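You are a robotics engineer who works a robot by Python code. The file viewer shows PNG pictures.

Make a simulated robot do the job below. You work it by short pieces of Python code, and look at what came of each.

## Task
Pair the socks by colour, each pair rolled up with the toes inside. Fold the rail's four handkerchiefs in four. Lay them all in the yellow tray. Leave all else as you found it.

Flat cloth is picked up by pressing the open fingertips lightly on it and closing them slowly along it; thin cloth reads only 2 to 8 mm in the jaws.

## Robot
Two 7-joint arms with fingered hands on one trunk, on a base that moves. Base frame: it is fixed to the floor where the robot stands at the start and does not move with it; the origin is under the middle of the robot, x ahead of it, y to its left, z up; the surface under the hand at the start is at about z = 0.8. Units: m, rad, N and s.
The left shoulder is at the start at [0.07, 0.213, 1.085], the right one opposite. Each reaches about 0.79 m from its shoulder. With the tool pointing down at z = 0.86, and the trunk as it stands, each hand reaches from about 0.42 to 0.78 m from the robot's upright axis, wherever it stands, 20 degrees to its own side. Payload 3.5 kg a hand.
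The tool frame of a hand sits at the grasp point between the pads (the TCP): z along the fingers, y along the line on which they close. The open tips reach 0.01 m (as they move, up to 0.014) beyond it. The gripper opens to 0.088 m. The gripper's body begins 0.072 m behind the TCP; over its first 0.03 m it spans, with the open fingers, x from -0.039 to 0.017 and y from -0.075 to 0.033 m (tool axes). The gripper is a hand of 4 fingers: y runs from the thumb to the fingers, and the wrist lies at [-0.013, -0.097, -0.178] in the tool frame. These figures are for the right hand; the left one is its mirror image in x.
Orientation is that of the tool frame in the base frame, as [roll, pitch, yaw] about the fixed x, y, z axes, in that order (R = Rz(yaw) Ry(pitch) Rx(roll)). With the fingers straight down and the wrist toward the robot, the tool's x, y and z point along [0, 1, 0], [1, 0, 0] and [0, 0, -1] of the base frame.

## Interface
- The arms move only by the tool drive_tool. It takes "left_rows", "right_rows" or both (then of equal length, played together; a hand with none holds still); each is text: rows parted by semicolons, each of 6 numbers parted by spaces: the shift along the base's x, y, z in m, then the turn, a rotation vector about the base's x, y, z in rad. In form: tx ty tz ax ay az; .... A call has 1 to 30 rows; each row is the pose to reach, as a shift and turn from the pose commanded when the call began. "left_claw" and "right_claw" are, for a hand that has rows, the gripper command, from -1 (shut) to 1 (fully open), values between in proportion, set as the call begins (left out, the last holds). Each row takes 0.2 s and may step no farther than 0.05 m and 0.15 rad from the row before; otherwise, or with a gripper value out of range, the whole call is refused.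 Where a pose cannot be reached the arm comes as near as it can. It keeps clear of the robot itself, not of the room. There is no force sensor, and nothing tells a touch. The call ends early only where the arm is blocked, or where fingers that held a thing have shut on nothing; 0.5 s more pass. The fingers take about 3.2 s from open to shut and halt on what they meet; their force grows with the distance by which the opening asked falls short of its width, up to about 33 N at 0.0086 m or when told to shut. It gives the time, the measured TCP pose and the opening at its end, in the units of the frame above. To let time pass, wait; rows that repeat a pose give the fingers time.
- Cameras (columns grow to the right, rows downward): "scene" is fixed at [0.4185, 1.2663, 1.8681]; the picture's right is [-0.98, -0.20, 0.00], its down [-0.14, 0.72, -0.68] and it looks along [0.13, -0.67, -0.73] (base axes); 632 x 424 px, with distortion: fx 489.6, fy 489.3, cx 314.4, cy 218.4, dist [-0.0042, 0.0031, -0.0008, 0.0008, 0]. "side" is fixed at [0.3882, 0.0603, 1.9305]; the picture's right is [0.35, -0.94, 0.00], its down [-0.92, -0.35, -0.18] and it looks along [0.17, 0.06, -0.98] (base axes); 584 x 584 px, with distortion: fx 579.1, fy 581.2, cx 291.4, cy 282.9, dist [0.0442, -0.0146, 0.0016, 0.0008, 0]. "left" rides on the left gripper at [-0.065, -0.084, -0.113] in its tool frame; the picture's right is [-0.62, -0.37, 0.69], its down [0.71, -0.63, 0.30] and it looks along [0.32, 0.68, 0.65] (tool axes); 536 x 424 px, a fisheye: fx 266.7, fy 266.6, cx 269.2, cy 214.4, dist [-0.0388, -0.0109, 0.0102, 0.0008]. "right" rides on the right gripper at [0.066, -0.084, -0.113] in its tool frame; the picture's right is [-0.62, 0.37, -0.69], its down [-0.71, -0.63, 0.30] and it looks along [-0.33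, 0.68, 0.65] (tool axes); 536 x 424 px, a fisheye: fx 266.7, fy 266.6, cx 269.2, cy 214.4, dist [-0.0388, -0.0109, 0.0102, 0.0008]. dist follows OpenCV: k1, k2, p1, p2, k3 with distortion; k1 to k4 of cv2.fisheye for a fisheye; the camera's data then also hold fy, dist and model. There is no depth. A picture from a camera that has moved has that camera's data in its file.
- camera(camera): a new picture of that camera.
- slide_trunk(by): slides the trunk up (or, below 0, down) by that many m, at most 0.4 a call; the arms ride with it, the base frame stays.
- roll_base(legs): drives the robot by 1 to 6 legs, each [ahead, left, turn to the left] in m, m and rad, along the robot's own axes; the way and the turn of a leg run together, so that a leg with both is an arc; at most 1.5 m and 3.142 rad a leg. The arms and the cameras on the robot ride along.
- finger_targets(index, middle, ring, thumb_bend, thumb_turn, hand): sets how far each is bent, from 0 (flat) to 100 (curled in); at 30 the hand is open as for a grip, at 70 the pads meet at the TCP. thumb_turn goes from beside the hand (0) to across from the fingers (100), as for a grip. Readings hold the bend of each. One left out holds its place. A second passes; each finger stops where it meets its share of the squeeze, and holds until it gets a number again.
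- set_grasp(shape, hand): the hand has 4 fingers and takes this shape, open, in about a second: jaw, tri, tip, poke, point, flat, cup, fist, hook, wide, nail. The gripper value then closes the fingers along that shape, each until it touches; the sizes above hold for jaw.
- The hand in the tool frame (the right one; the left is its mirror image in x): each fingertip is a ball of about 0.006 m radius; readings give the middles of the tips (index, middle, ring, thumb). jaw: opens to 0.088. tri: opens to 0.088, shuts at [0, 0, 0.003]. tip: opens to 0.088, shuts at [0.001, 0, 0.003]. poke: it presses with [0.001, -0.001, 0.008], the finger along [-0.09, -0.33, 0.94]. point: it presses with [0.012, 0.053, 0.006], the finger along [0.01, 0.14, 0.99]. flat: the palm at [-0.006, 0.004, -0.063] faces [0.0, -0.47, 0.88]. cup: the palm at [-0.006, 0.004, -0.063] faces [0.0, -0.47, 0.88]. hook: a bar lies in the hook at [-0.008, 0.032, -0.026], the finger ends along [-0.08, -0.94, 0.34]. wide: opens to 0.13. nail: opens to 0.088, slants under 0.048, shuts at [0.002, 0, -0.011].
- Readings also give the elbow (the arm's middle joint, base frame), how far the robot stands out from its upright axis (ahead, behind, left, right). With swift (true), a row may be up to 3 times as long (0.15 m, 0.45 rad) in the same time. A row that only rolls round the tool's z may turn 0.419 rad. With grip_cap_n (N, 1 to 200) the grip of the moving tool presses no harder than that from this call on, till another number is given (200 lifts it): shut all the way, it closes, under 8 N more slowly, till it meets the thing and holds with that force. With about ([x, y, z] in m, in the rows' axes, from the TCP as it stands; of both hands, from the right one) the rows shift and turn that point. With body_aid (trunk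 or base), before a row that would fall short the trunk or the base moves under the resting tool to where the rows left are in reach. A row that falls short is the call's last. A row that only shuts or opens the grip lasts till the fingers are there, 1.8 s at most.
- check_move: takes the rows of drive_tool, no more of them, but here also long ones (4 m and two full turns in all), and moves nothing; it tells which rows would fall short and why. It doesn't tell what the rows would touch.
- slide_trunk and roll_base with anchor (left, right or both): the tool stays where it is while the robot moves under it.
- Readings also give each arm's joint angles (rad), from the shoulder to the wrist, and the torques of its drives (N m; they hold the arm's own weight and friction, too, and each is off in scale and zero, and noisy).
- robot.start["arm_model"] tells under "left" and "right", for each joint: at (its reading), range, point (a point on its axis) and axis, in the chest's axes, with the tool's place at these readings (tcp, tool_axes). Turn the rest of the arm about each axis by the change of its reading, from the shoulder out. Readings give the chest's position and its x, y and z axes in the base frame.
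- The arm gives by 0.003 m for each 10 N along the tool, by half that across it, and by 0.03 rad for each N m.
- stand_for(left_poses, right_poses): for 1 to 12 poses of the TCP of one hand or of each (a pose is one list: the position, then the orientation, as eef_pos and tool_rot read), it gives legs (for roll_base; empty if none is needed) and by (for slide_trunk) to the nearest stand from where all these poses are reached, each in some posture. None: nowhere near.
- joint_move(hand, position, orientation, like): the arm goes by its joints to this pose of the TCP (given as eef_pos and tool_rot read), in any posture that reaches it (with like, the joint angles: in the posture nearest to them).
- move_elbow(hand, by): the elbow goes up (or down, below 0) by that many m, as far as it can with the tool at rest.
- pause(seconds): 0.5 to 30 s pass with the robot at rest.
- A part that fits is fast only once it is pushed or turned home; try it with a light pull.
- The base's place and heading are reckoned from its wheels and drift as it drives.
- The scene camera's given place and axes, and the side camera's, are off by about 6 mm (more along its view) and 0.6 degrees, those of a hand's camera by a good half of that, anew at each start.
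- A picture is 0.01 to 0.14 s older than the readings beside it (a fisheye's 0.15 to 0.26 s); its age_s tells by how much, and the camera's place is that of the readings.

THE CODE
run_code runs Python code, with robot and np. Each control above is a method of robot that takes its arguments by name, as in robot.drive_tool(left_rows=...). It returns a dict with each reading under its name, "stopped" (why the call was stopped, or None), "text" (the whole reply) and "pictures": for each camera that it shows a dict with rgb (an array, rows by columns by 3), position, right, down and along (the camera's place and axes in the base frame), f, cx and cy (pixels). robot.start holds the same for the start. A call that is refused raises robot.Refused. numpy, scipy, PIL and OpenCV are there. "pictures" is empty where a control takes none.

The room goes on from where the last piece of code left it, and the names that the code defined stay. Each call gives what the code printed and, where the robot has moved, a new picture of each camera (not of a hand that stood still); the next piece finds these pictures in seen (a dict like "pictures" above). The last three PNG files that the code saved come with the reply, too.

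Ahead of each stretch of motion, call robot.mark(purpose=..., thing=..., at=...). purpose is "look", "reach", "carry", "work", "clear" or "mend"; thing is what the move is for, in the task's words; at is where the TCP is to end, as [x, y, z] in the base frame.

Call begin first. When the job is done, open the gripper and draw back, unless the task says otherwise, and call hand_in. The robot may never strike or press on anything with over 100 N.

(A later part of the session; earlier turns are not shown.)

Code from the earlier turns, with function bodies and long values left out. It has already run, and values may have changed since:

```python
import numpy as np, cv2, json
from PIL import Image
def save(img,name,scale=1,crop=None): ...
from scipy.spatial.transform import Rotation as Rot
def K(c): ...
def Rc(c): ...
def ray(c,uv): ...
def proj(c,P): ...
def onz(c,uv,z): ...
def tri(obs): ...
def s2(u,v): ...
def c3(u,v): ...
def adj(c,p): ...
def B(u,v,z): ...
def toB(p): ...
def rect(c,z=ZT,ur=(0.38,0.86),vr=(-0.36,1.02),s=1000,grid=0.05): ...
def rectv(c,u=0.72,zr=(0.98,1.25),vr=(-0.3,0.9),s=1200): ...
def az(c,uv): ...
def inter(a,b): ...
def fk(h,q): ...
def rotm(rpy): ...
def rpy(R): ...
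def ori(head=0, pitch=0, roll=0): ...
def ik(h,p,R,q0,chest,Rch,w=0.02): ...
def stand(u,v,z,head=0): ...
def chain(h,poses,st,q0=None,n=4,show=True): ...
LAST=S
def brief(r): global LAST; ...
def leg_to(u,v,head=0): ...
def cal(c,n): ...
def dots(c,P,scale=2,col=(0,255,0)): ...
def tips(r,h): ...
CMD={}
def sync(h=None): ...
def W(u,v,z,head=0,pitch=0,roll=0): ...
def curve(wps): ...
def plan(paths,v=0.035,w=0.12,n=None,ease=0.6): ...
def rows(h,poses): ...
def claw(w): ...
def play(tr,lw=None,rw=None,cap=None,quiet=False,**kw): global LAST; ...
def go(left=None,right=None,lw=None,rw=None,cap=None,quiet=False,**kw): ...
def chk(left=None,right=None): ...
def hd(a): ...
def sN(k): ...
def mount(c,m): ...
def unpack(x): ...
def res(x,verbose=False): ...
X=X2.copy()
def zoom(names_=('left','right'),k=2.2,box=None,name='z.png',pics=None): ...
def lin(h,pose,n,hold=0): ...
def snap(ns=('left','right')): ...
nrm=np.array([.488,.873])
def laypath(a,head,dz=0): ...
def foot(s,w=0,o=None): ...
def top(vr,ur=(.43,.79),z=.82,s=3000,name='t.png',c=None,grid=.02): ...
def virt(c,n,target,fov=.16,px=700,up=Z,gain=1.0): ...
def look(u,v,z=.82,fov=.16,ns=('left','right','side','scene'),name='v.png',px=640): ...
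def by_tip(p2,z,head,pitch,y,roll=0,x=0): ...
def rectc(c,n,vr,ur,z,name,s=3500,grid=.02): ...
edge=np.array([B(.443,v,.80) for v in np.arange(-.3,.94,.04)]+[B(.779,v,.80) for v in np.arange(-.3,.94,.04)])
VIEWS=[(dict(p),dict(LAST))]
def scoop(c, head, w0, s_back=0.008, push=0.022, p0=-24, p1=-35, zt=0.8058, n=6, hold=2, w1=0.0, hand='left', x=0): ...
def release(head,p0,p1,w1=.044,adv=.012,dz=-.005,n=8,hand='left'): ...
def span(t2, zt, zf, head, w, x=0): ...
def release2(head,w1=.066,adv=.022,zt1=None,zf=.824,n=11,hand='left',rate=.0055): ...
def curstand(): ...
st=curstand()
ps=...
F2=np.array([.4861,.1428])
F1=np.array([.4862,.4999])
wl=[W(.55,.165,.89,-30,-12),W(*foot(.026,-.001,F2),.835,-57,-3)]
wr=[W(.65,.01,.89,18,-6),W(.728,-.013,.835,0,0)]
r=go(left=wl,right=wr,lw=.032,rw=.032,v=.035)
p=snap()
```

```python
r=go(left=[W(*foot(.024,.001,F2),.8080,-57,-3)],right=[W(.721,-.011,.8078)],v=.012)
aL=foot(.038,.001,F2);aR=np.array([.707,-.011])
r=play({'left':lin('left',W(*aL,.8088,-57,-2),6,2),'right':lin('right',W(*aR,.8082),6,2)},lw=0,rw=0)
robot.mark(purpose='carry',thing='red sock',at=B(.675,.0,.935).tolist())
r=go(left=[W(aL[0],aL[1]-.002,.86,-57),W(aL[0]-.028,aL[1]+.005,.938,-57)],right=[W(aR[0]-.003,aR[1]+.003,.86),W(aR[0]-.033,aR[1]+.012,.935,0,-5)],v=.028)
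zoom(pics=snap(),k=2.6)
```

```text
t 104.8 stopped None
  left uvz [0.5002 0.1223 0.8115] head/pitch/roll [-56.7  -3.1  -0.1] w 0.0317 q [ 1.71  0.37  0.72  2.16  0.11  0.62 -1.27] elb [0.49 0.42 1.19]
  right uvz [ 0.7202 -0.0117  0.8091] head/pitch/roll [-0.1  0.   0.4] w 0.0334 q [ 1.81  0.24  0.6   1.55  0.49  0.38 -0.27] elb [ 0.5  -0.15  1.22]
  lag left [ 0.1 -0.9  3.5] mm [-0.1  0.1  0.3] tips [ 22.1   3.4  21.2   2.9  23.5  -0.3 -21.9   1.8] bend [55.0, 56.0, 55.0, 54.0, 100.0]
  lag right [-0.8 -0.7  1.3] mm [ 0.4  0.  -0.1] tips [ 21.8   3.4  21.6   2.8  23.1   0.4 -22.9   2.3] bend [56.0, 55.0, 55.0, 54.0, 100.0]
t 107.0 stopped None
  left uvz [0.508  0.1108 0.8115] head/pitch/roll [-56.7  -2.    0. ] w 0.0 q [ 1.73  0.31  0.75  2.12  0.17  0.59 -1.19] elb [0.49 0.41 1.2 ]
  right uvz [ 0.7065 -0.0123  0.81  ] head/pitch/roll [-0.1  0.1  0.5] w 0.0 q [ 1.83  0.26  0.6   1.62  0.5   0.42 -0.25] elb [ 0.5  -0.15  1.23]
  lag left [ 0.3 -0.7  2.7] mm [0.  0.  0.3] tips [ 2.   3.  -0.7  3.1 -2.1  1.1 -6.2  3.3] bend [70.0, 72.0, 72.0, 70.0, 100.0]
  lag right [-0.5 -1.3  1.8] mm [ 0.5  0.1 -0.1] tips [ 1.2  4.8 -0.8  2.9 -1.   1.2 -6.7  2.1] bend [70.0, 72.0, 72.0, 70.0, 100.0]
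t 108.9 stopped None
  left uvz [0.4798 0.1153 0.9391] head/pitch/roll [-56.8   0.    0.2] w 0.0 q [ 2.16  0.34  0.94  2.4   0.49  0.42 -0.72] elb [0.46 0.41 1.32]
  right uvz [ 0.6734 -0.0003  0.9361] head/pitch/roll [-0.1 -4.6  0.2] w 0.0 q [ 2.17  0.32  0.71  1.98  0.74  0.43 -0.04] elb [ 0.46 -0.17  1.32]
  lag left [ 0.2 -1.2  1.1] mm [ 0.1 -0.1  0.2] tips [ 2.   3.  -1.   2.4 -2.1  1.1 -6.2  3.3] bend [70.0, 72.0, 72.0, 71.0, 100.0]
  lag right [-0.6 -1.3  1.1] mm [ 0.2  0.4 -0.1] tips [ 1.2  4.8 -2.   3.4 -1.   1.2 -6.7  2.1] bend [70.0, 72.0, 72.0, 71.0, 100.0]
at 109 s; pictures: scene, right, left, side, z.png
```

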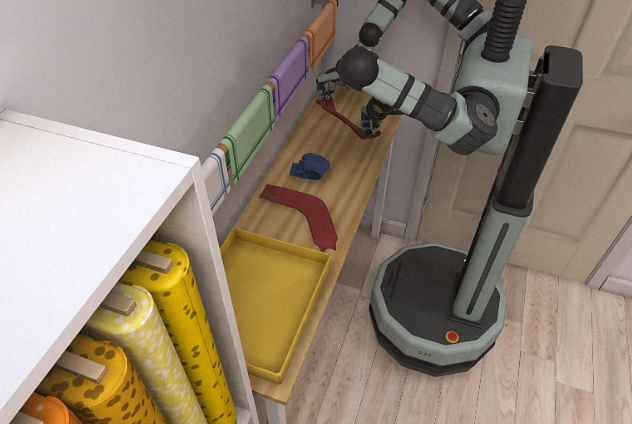

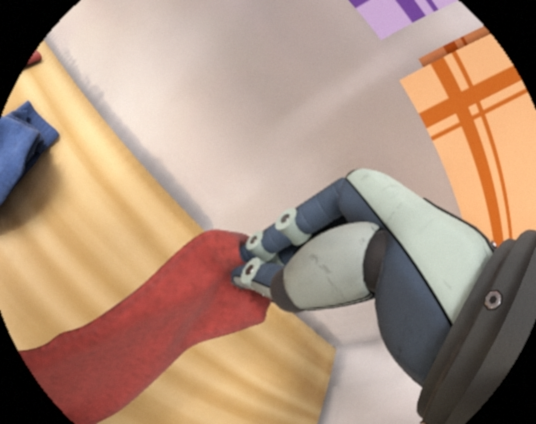

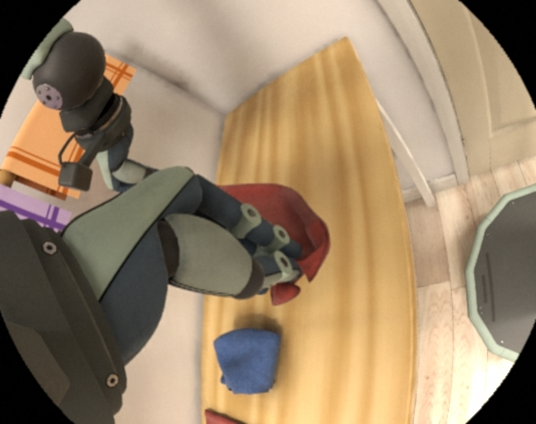

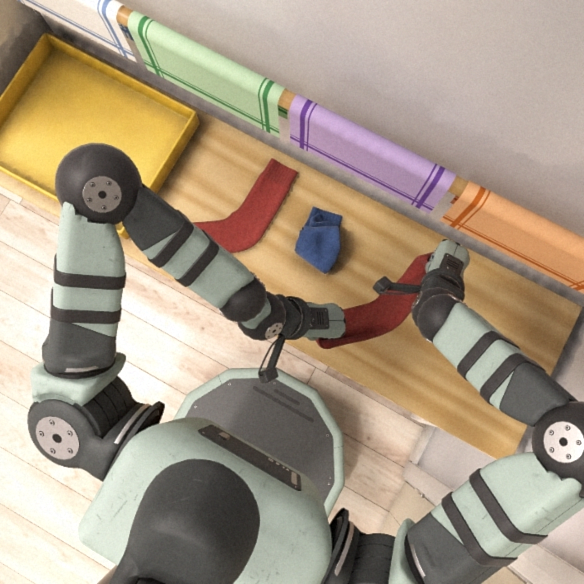

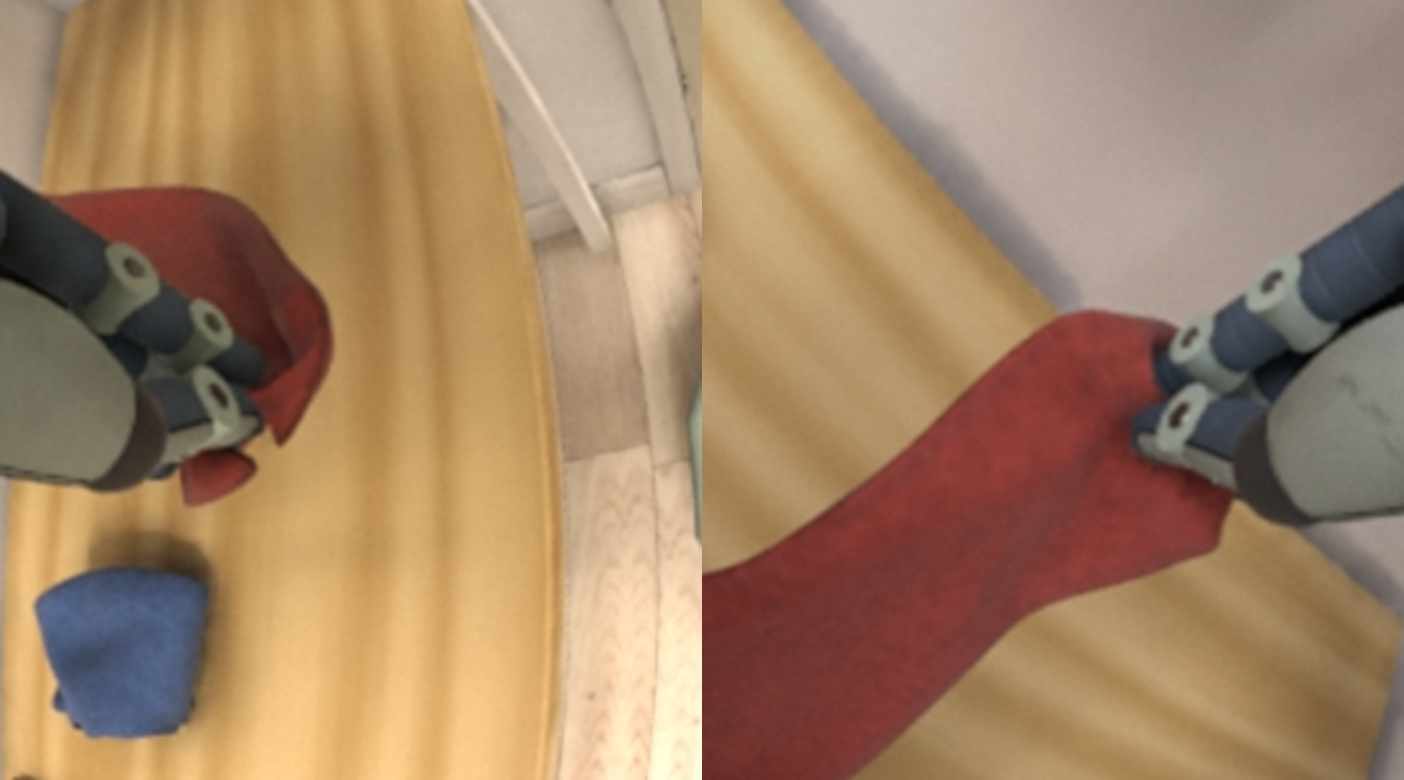

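```python
robot.mark(purpose='carry',thing='red sock',at=B(.707,.346,.82).tolist())
r=robot.roll_base(legs=[leg_to(.14,.30)]);brief(r);sync();print(r['robot x, y, heading'],toB([*r['robot x, y, heading'][:2],0]))
p=snap(('left','right','side'));VIEWS.append((dict(p),dict(LAST)))
save(dots(cal(p['left'],'left'),np.vstack([X,edge]),2.5),'a.png')
save(dots(cal(p['right'],'right'),np.vstack([X,edge]),2.5),'b.png')
save(dots(cal(p['side'],'side'),np.vstack([X,tips(LAST,'right'),tips(LAST,'left')]),3)[350:1200,200:1400],'c.png')
```

```text
t 111.3 stopped None
  left uvz [0.4803 0.2918 0.9385] head/pitch/roll [-57.1  -0.1   0.2] w 0.0 q [ 2.15  0.34  0.93  2.4   0.49  0.42 -0.72] elb [0.46 0.58 1.32]
  right uvz [0.6734 0.1746 0.9365] head/pitch/roll [-0.3 -4.9  0.1] w 0.0 q [ 2.17  0.32  0.71  1.98  0.74  0.44 -0.04] elb [0.46 0.01 1.32]
[0.181, 0.2737, -0.143] [0.1406 0.2965 0.    ]
at 112 s; pictures: scene, right, left, side, a.png, b.png, c.png
```

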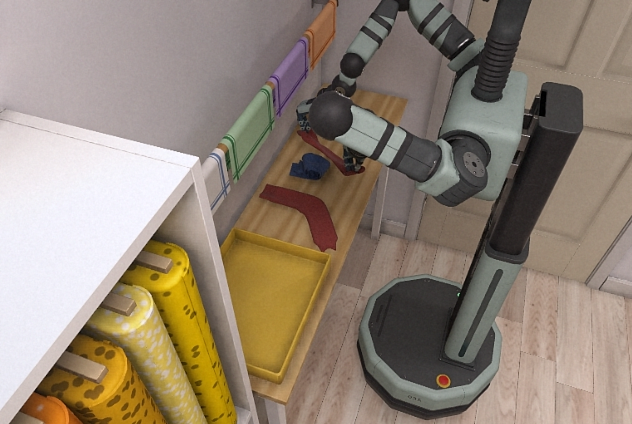

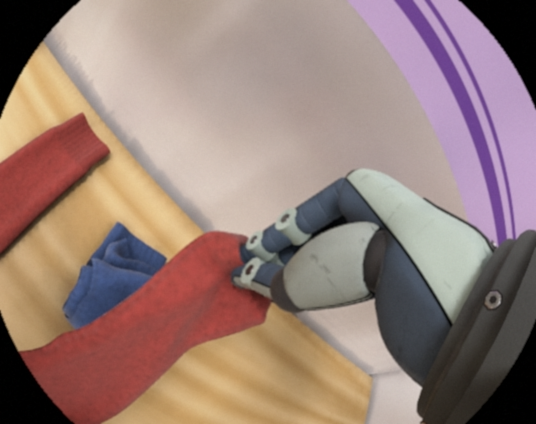

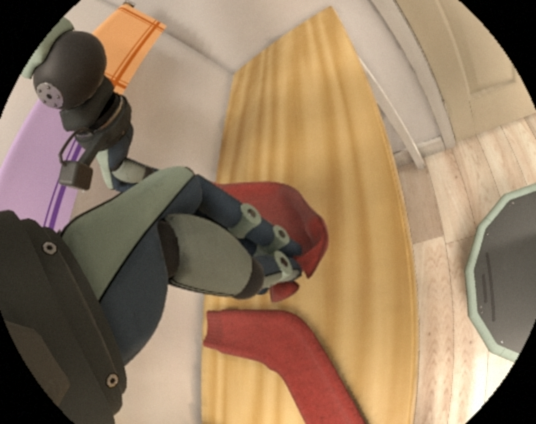

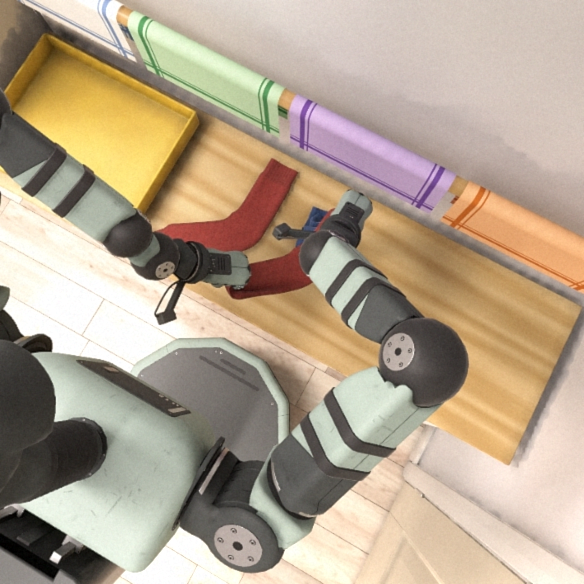

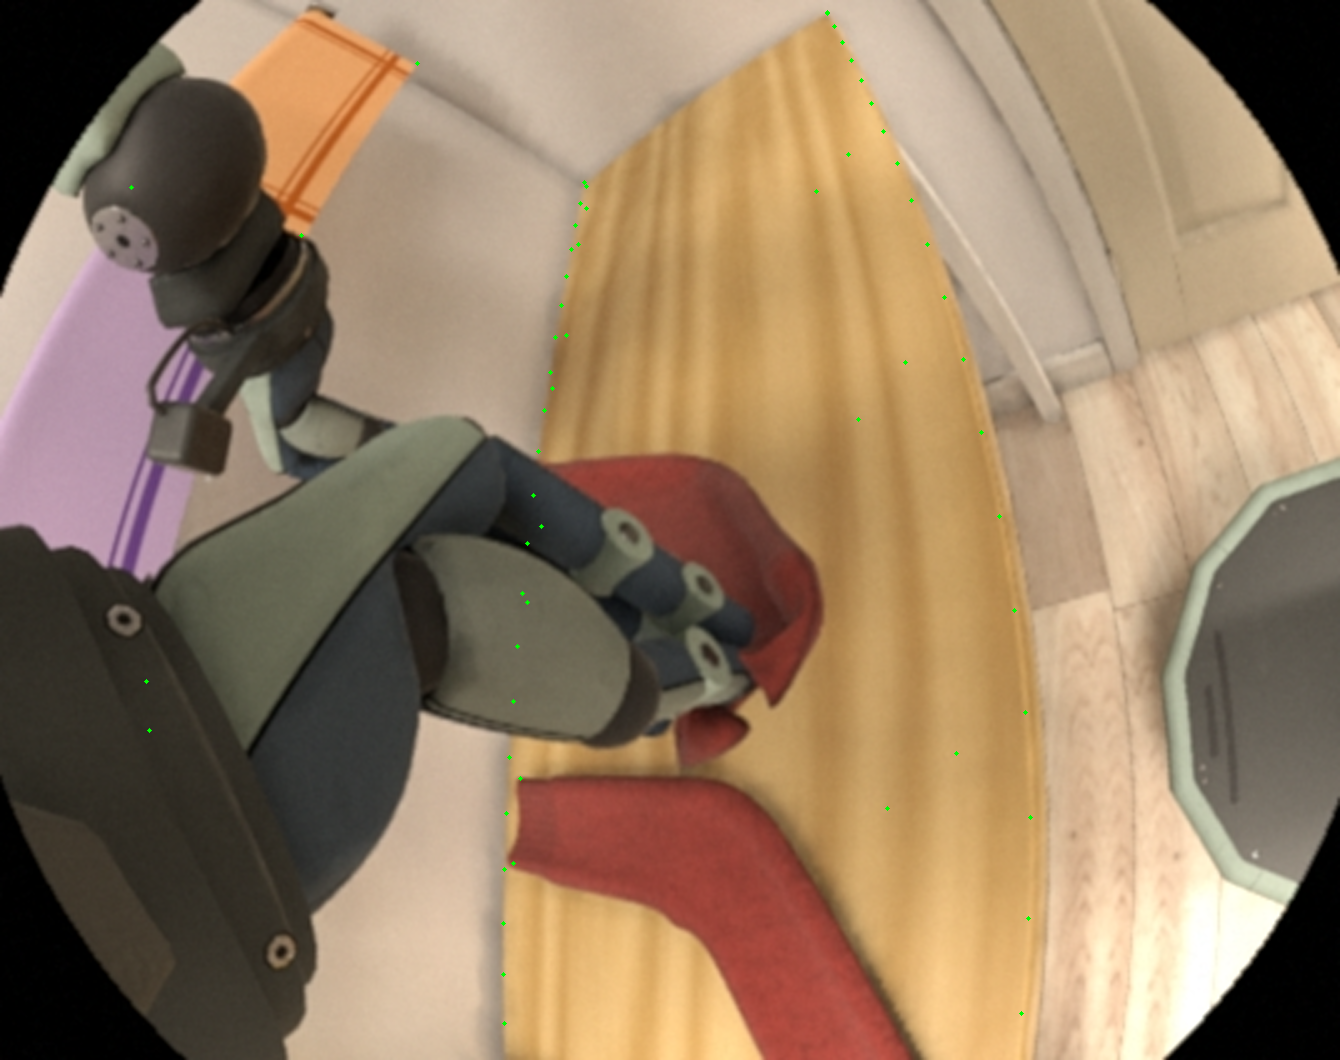

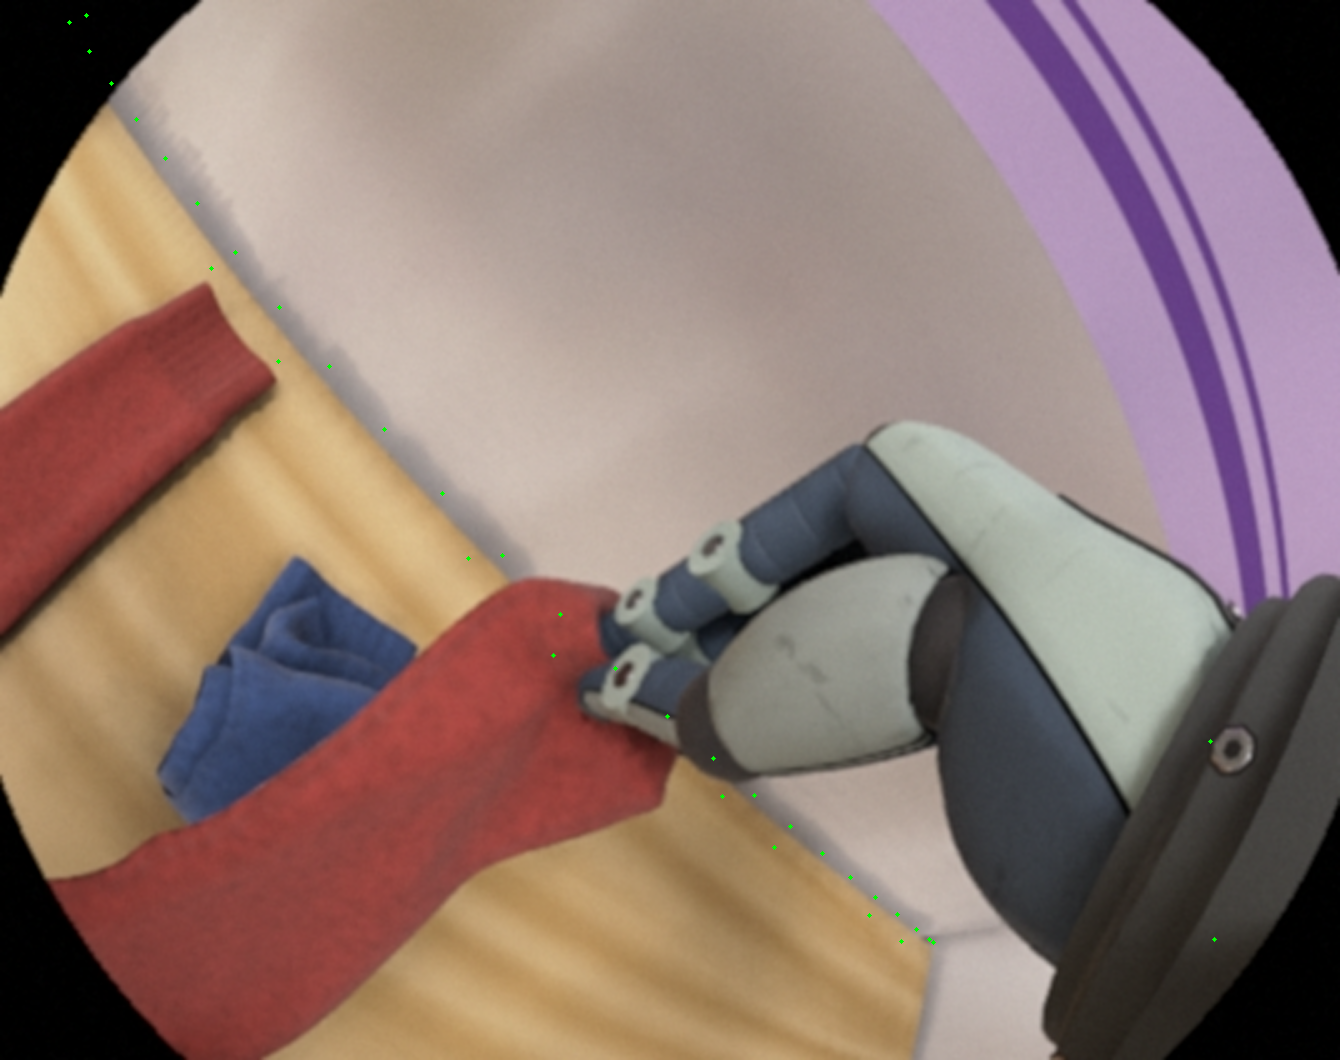

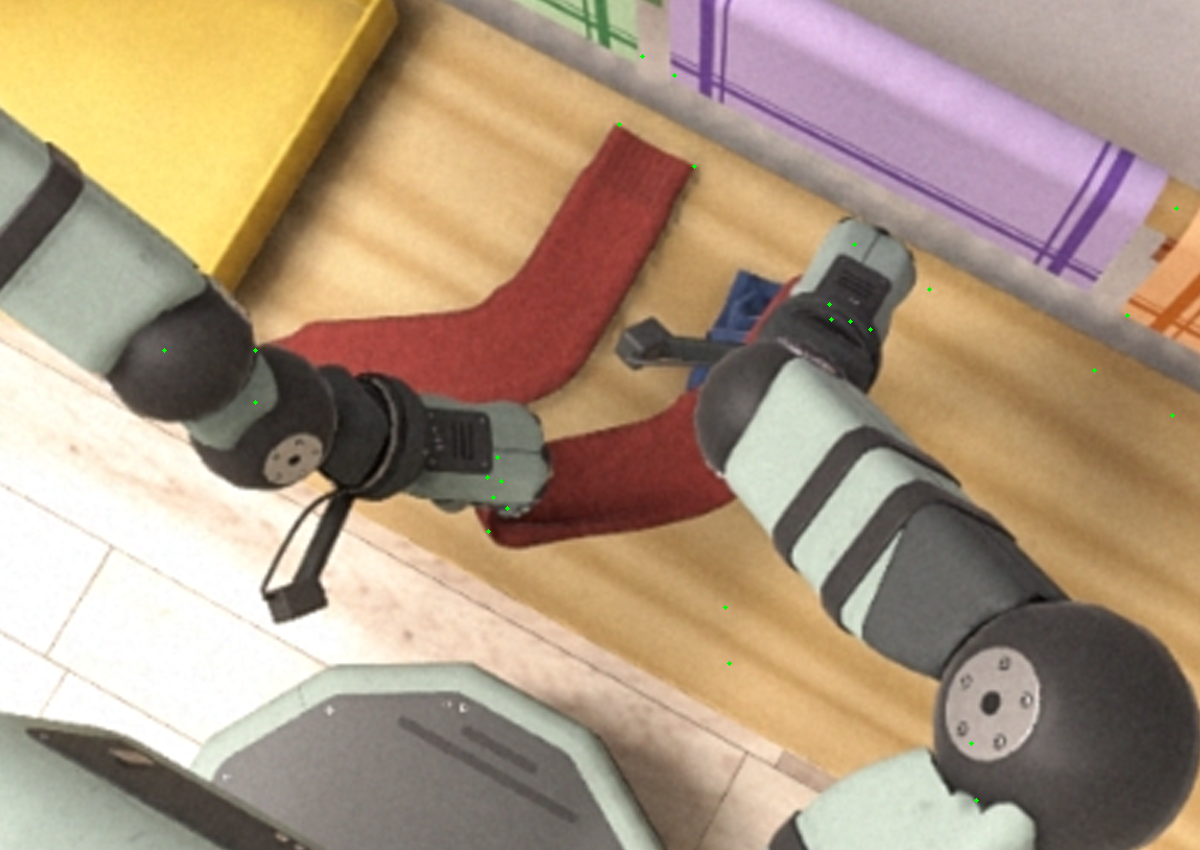

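```python
DV=np.array([0,.357]);tL=aL+DV-.005*hd(33);tR=aR+DV+[-.001,.0]
def lay(t,head,dz=0): return [W(*(t-.075*nrm-[0,.025]),.915,head),W(*(t-.062*nrm),.885,head),W(*(t-.026*nrm),.852,head),W(*t,.820+dz,head)]
chk(left=lay(tL,-57),right=lay(tR,0,-.002))
r=go(left=lay(tL,-57),right=lay(tR,0,-.002),v=.022)
p=snap();zoom(pics=p,k=2.6);top((.26,.56),(.43,.79),z=.81,s=2800);
```

```text
left hand would fall short: row 1 (row 1: joint 4 at its end (1 is at the shoulder); short by 0.01 m and 0.0 rad; another posture of the arm reaches the last pose; with body_aid the robot looks for a place from which the rows are in reach)
left fingertips at the last pose, as now bent (base frame): [[0.559, 0.385, 0.817], [0.572, 0.394, 0.817], [0.583, 0.4, 0.819], [0.562, 0.395, 0.817]]
right fingertips at the last pose, as now bent (base frame): [[0.75, 0.248, 0.814], [0.744, 0.234, 0.815], [0.742, 0.22, 0.817], [0.74, 0.243, 0.815]]
t 113.4 stopped None
  left uvz [0.4698 0.3688 0.9167] head/pitch/roll [-57.1   0.1  -0.2] w 0.0 q [ 2.02  0.75  0.9   2.52  0.54  0.44 -1.08] elb [0.43 0.69 1.26]
  right uvz [0.6691 0.258  0.9131] head/pitch/roll [ 0. -0.  0.] w 0.0 q [2.07 0.06 0.81 1.79 0.83 0.3  0.1 ] elb [0.48 0.09 1.3 ]
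  lag left [-33.6 -97.   96.7] mm [-0.   0.2 -0.1] tips [ 2.   3.  -1.   2.4 -2.1  1.1 -6.2  3.3] bend [70.0, 72.0, 72.0, 71.0, 100.0]
  lag right [-36.9 -88.   95.1] mm [ 0. -0.  0.] tips [ 1.2  4.8 -2.   3.4 -1.   1.2 -5.9  2.7] bend [70.0, 72.0, 72.0, 71.0, 100.0]
at 114 s; pictures: scene, right, left, side, z.png, t.png
```

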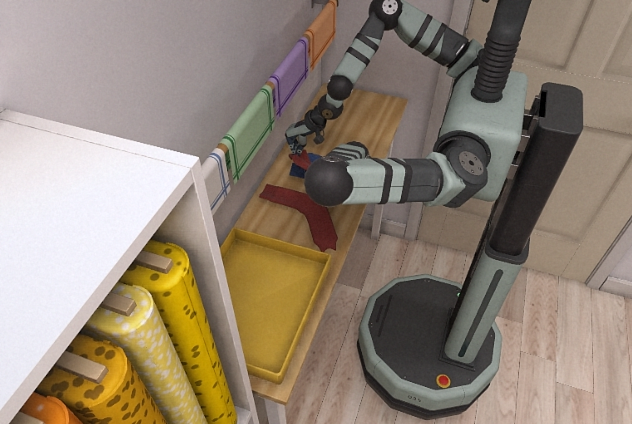

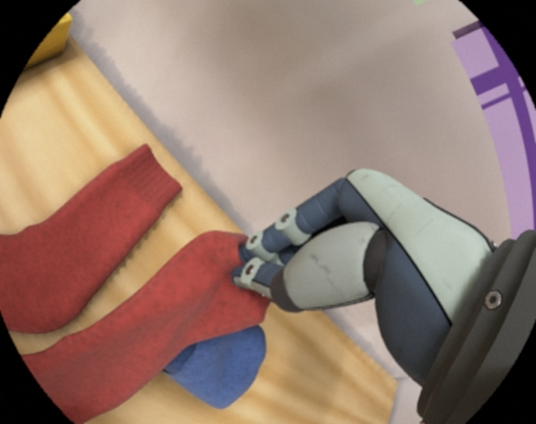

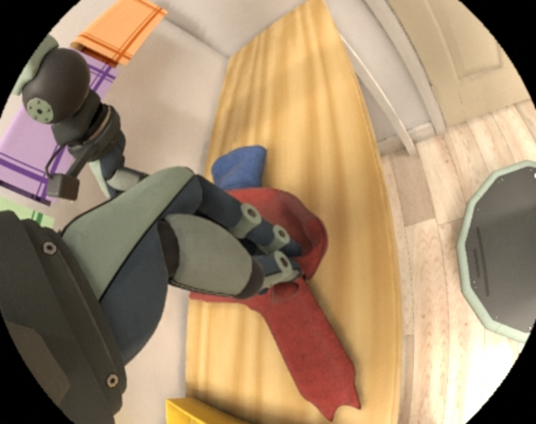

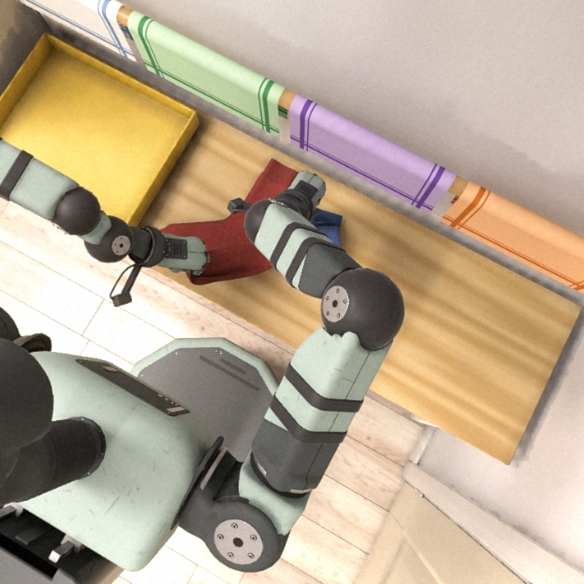

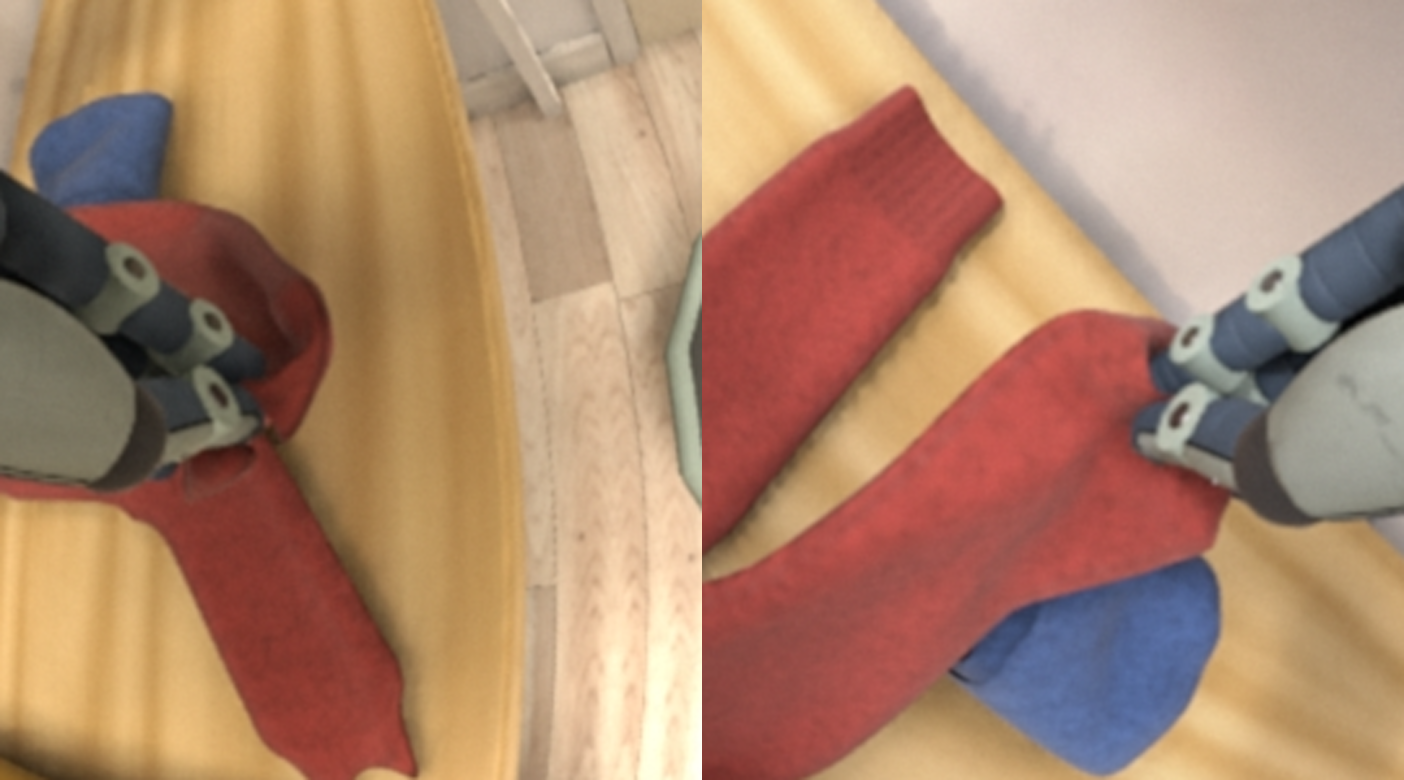

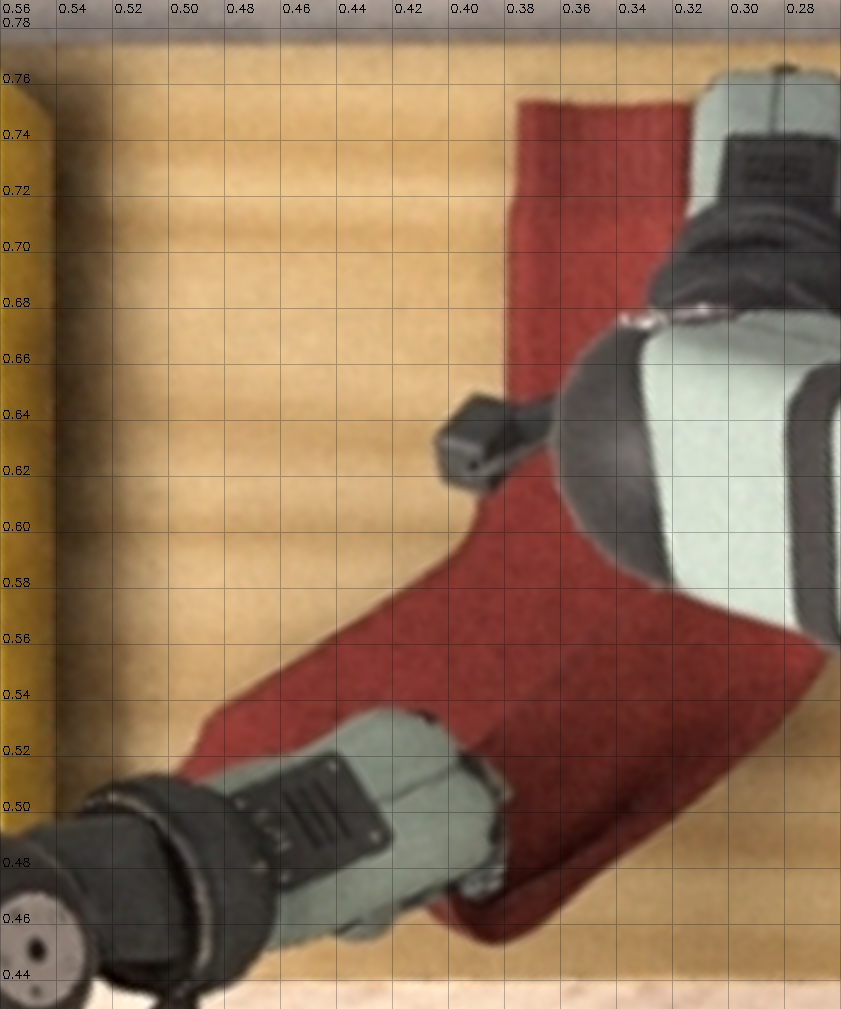

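```python
sync()
_play=play
def play(tr,lw=None,rw=None,cap=None,quiet=False,check=True,**kw):
    if check:
        N=len(next(iter(tr.values()))); idx=np.unique(np.linspace(0,N-1,min(N,30)).round().astype(int))
        t=robot.check_move(**{h+'_rows':rows(h,[p[i] for i in idx]) for h,p in tr.items()})['text']
        if not t.startswith('every row'): print(t[:700]); raise RuntimeError('out of reach, not moved')
    r=_play(tr,lw,rw,cap,quiet,**kw)
    for h in tr:
        e=np.linalg.norm(np.array(r[h+'_eef_pos'])-CMD[h][0]); a=Rot.from_matrix(rotm(r[h+'_tool_rot'])@CMD[h][1].T).magnitude()
        if e>.009 or a>.05: print(r['text'][:500]); brief(r); sync(); raise RuntimeError('fell short')
    return r
def lay(t,head,dz=0): return [W(*(t-.042*nrm),.880,head),W(*(t-.018*nrm),.848,head),W(*t,.820+dz,head)]
r=go(left=lay(tL,-57),right=lay(tR,0,-.002),v=.018)
p=snap();zoom(pics=p,k=2.6);top((.26,.56),(.43,.79),z=.81,s=2800);
```

```text
t 117.2 stopped None
  left uvz [0.503  0.4652 0.8196] head/pitch/roll [-57.    0.2   0.1] w 0.0 q [ 1.78  1.07  0.69  2.25  0.27  0.28 -1.75] elb [0.37 0.76 1.19]
  right uvz [0.7064 0.3472 0.8176] head/pitch/roll [ 0.2 -0.1 -0.1] w 0.0 q [ 1.74 -0.27  0.72  1.22  0.76  0.23  0.03] elb [0.49 0.18 1.2 ]
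  lag left [-0.5 -0.5 -0.4] mm [0.2 0.  0. ] tips [ 2.   3.  -1.   2.4 -2.1  1.1 -6.2  3.3] bend [70.0, 72.0, 72.0, 71.0, 100.0]
  lag right [ 0.4  1.2 -0.4] mm [-0.1 -0.1  0.2] tips [ 1.2  4.8 -2.   3.4 -1.   1.2 -5.9  2.7] bend [70.0, 72.0, 72.0, 71.0, 100.0]
at 117 s; pictures: scene, right, left, side, z.png, t.png
```

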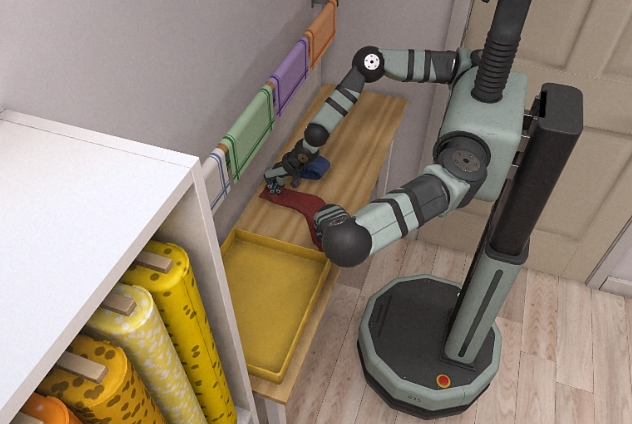

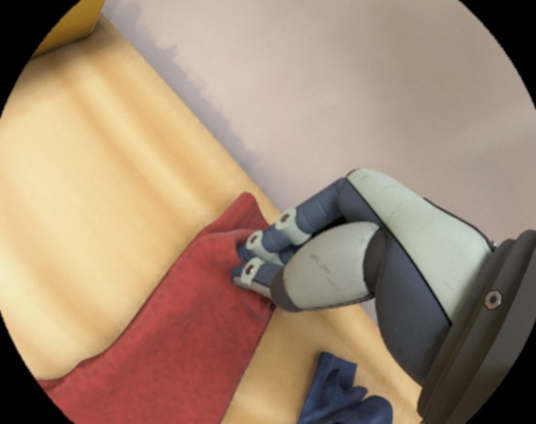

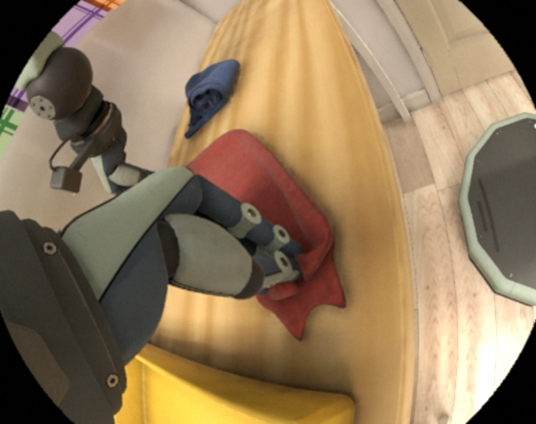

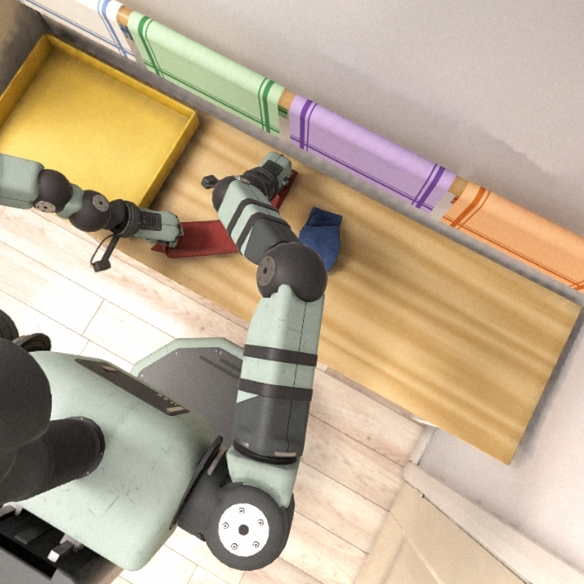

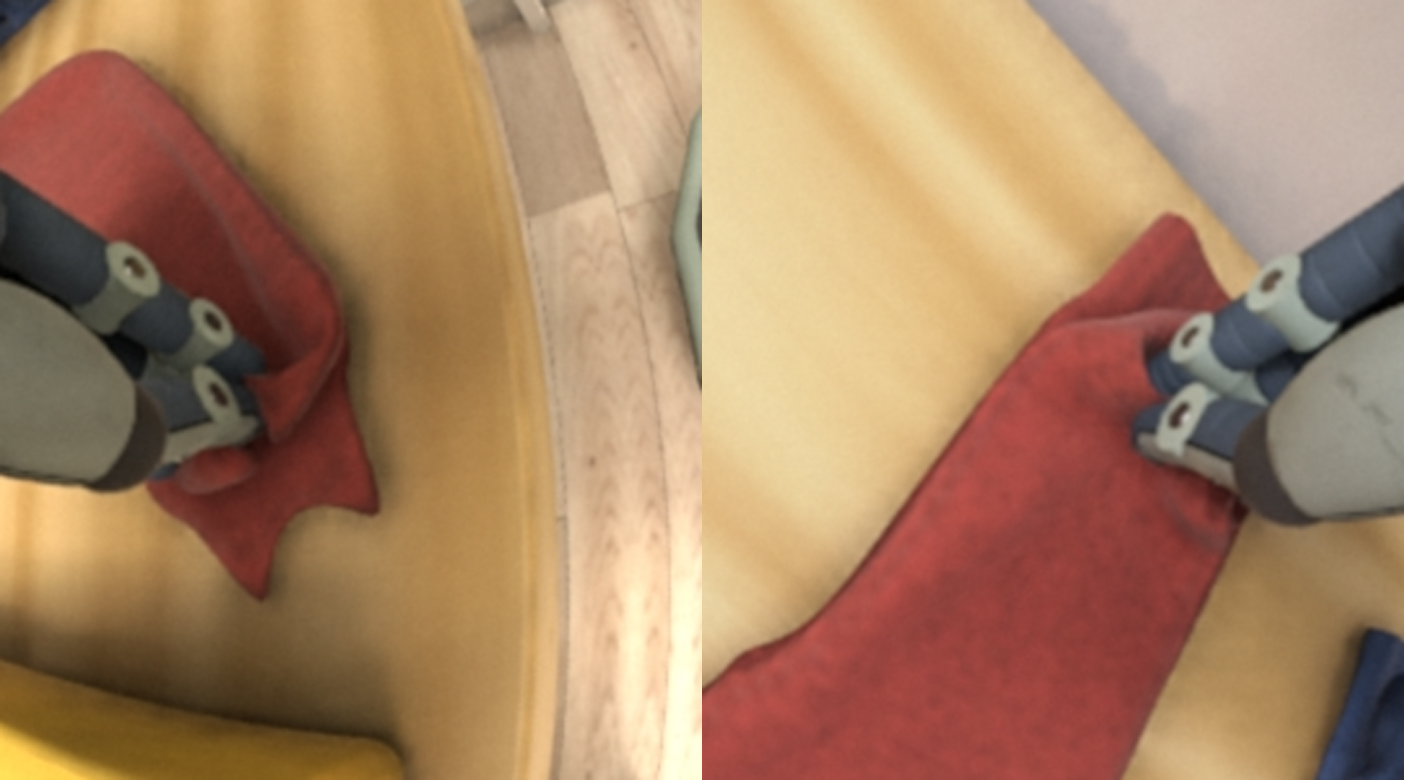

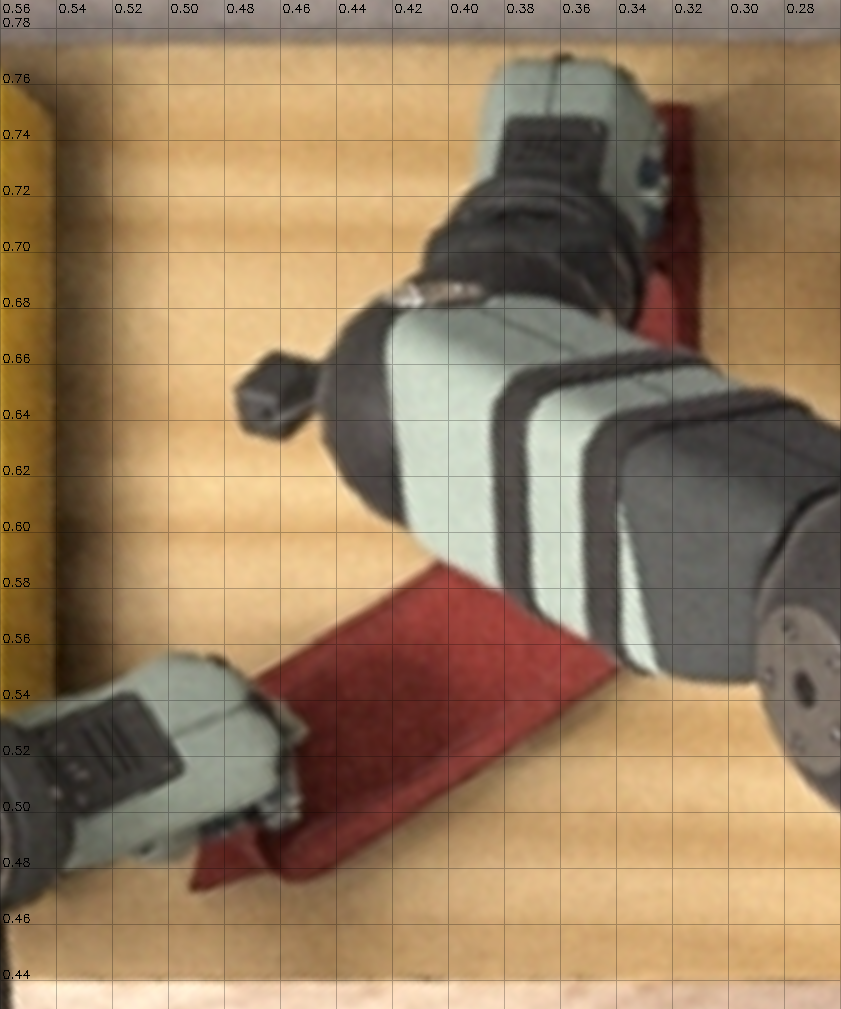

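```python
robot.mark(purpose='clear',thing='red sock',at=B(*(tR+[.018,0]),.813).tolist())
r=go(left=[W(*tL,.8150,-57,0)],right=[W(*tR,.8120,0,0)],v=.01,quiet=True)
r=play({'left':lin('left',W(*(tL-.0165*hd(-57)),.8140,-57,-2),6,1),'right':lin('right',W(*(tR+[.020,0]),.8115),6,1)},lw=.031,rw=.038)
p=snap();zoom(pics=p,k=2.6)
```

```text
t 119.9 stopped None
  left uvz [0.4942 0.4796 0.8142] head/pitch/roll [-57.   -1.9   0.1] w 0.0325 q [ 1.75  1.18  0.69  2.25  0.23  0.24 -1.87] elb [0.34 0.78 1.17]
  right uvz [0.7269 0.3473 0.811 ] head/pitch/roll [ 0.2 -0.1 -0.1] w 0.0238 q [ 1.66 -0.26  0.76  1.08  0.77  0.21 -0.1 ] elb [0.49 0.18 1.18]
  lag left [-0.3  0.   0.2] mm [ 0.1 -0.1  0. ] tips [ 21.7   2.5  21.9   2.6  22.1   0.3 -22.5   2.9] bend [55.0, 56.0, 56.0, 55.0, 100.0]
  lag right [ 0.9  1.3 -0.5] mm [-0.1 -0.1  0.2] tips [13.4  2.2 21.7  2.6 16.5  0.  -7.6  0.4] bend [64.0, 56.0, 60.0, 64.0, 100.0]
at 120 s; pictures: scene, right, left, side, z.png
```

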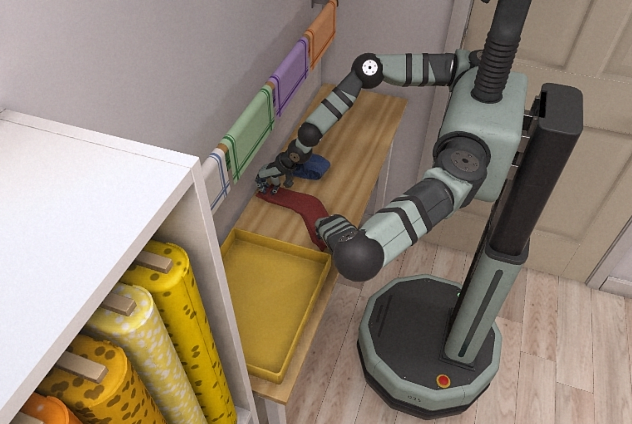

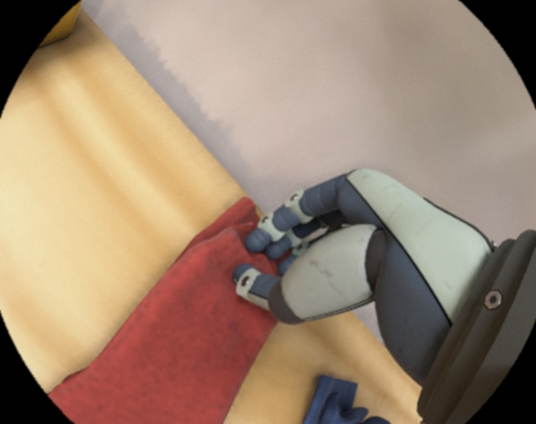

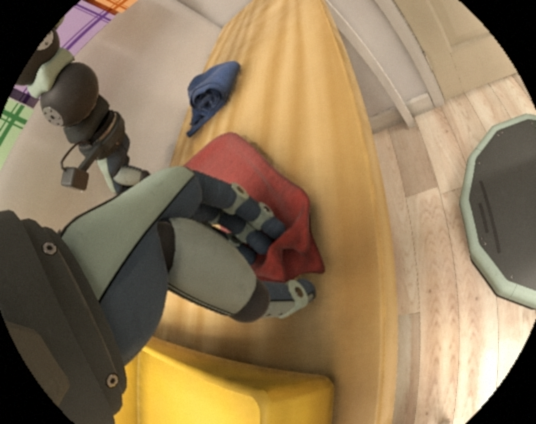

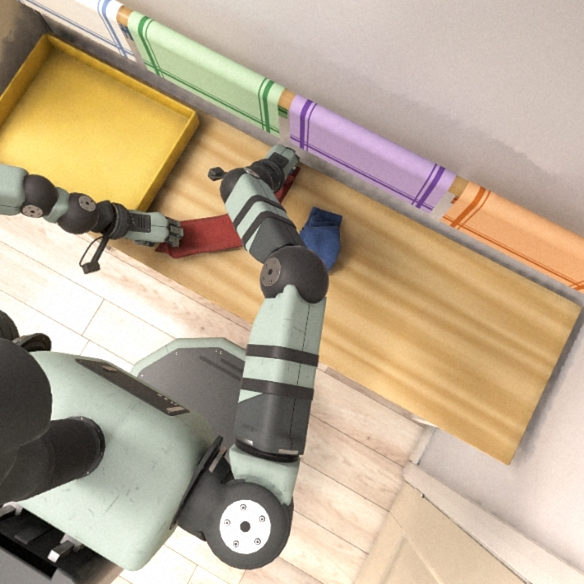

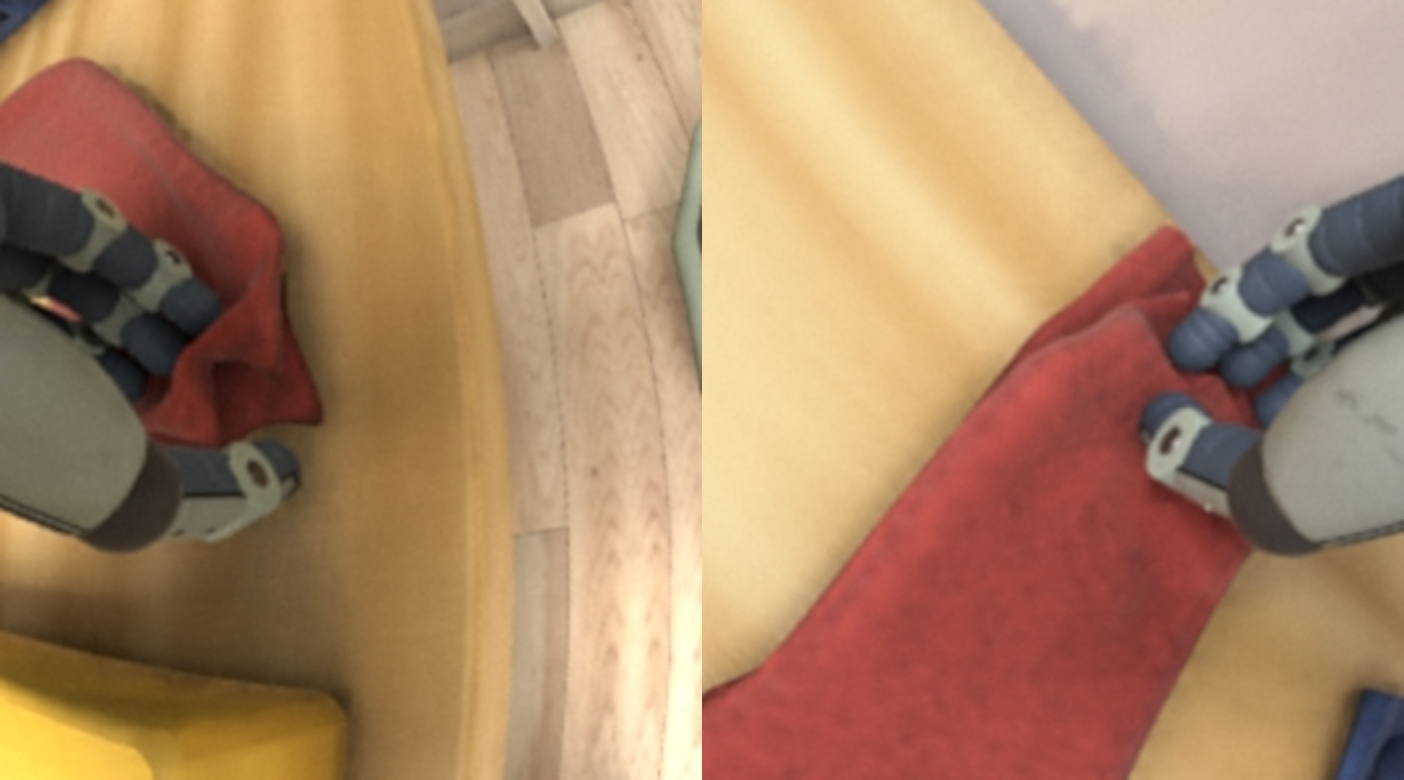

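```python
robot.mark(purpose='clear',thing='red sock',at=B(.55,.225,.885).tolist())
r=go(right=[W(.724,.346,.85,0),W(.63,.27,.90,20),W(.55,.225,.885,45,-15)],v=.035,rw=.05)
p=look(*foot(.04,0,F1),fov=.14);top((.26,.56),(.43,.79),z=.81,s=2800);
```

```text
t 123.5 stopped None
  left uvz [0.494  0.4787 0.8137] head/pitch/roll [-57.   -2.    0.2] w 0.0323 q [ 1.74  1.18  0.68  2.25  0.22  0.24 -1.87] elb [0.34 0.77 1.18]
  right uvz [0.5501 0.2262 0.8851] head/pitch/roll [ 44.8 -15.1   0. ] w 0.0488 q [ 1.93  0.7   0.54  2.32 -0.18  0.62 -1.45] elb [ 0.44 -0.1   1.23]
  lag right [0.1 1.2 0.1] mm [ 0.1 -0.1 -0.2] tips [ 30.8   3.4  31.5   3.6  31.3   1.2 -32.    1.6] bend [48.0, 47.0, 47.0, 48.0, 100.0]
at 124 s; pictures: scene, right, side, v.png, t.png
```

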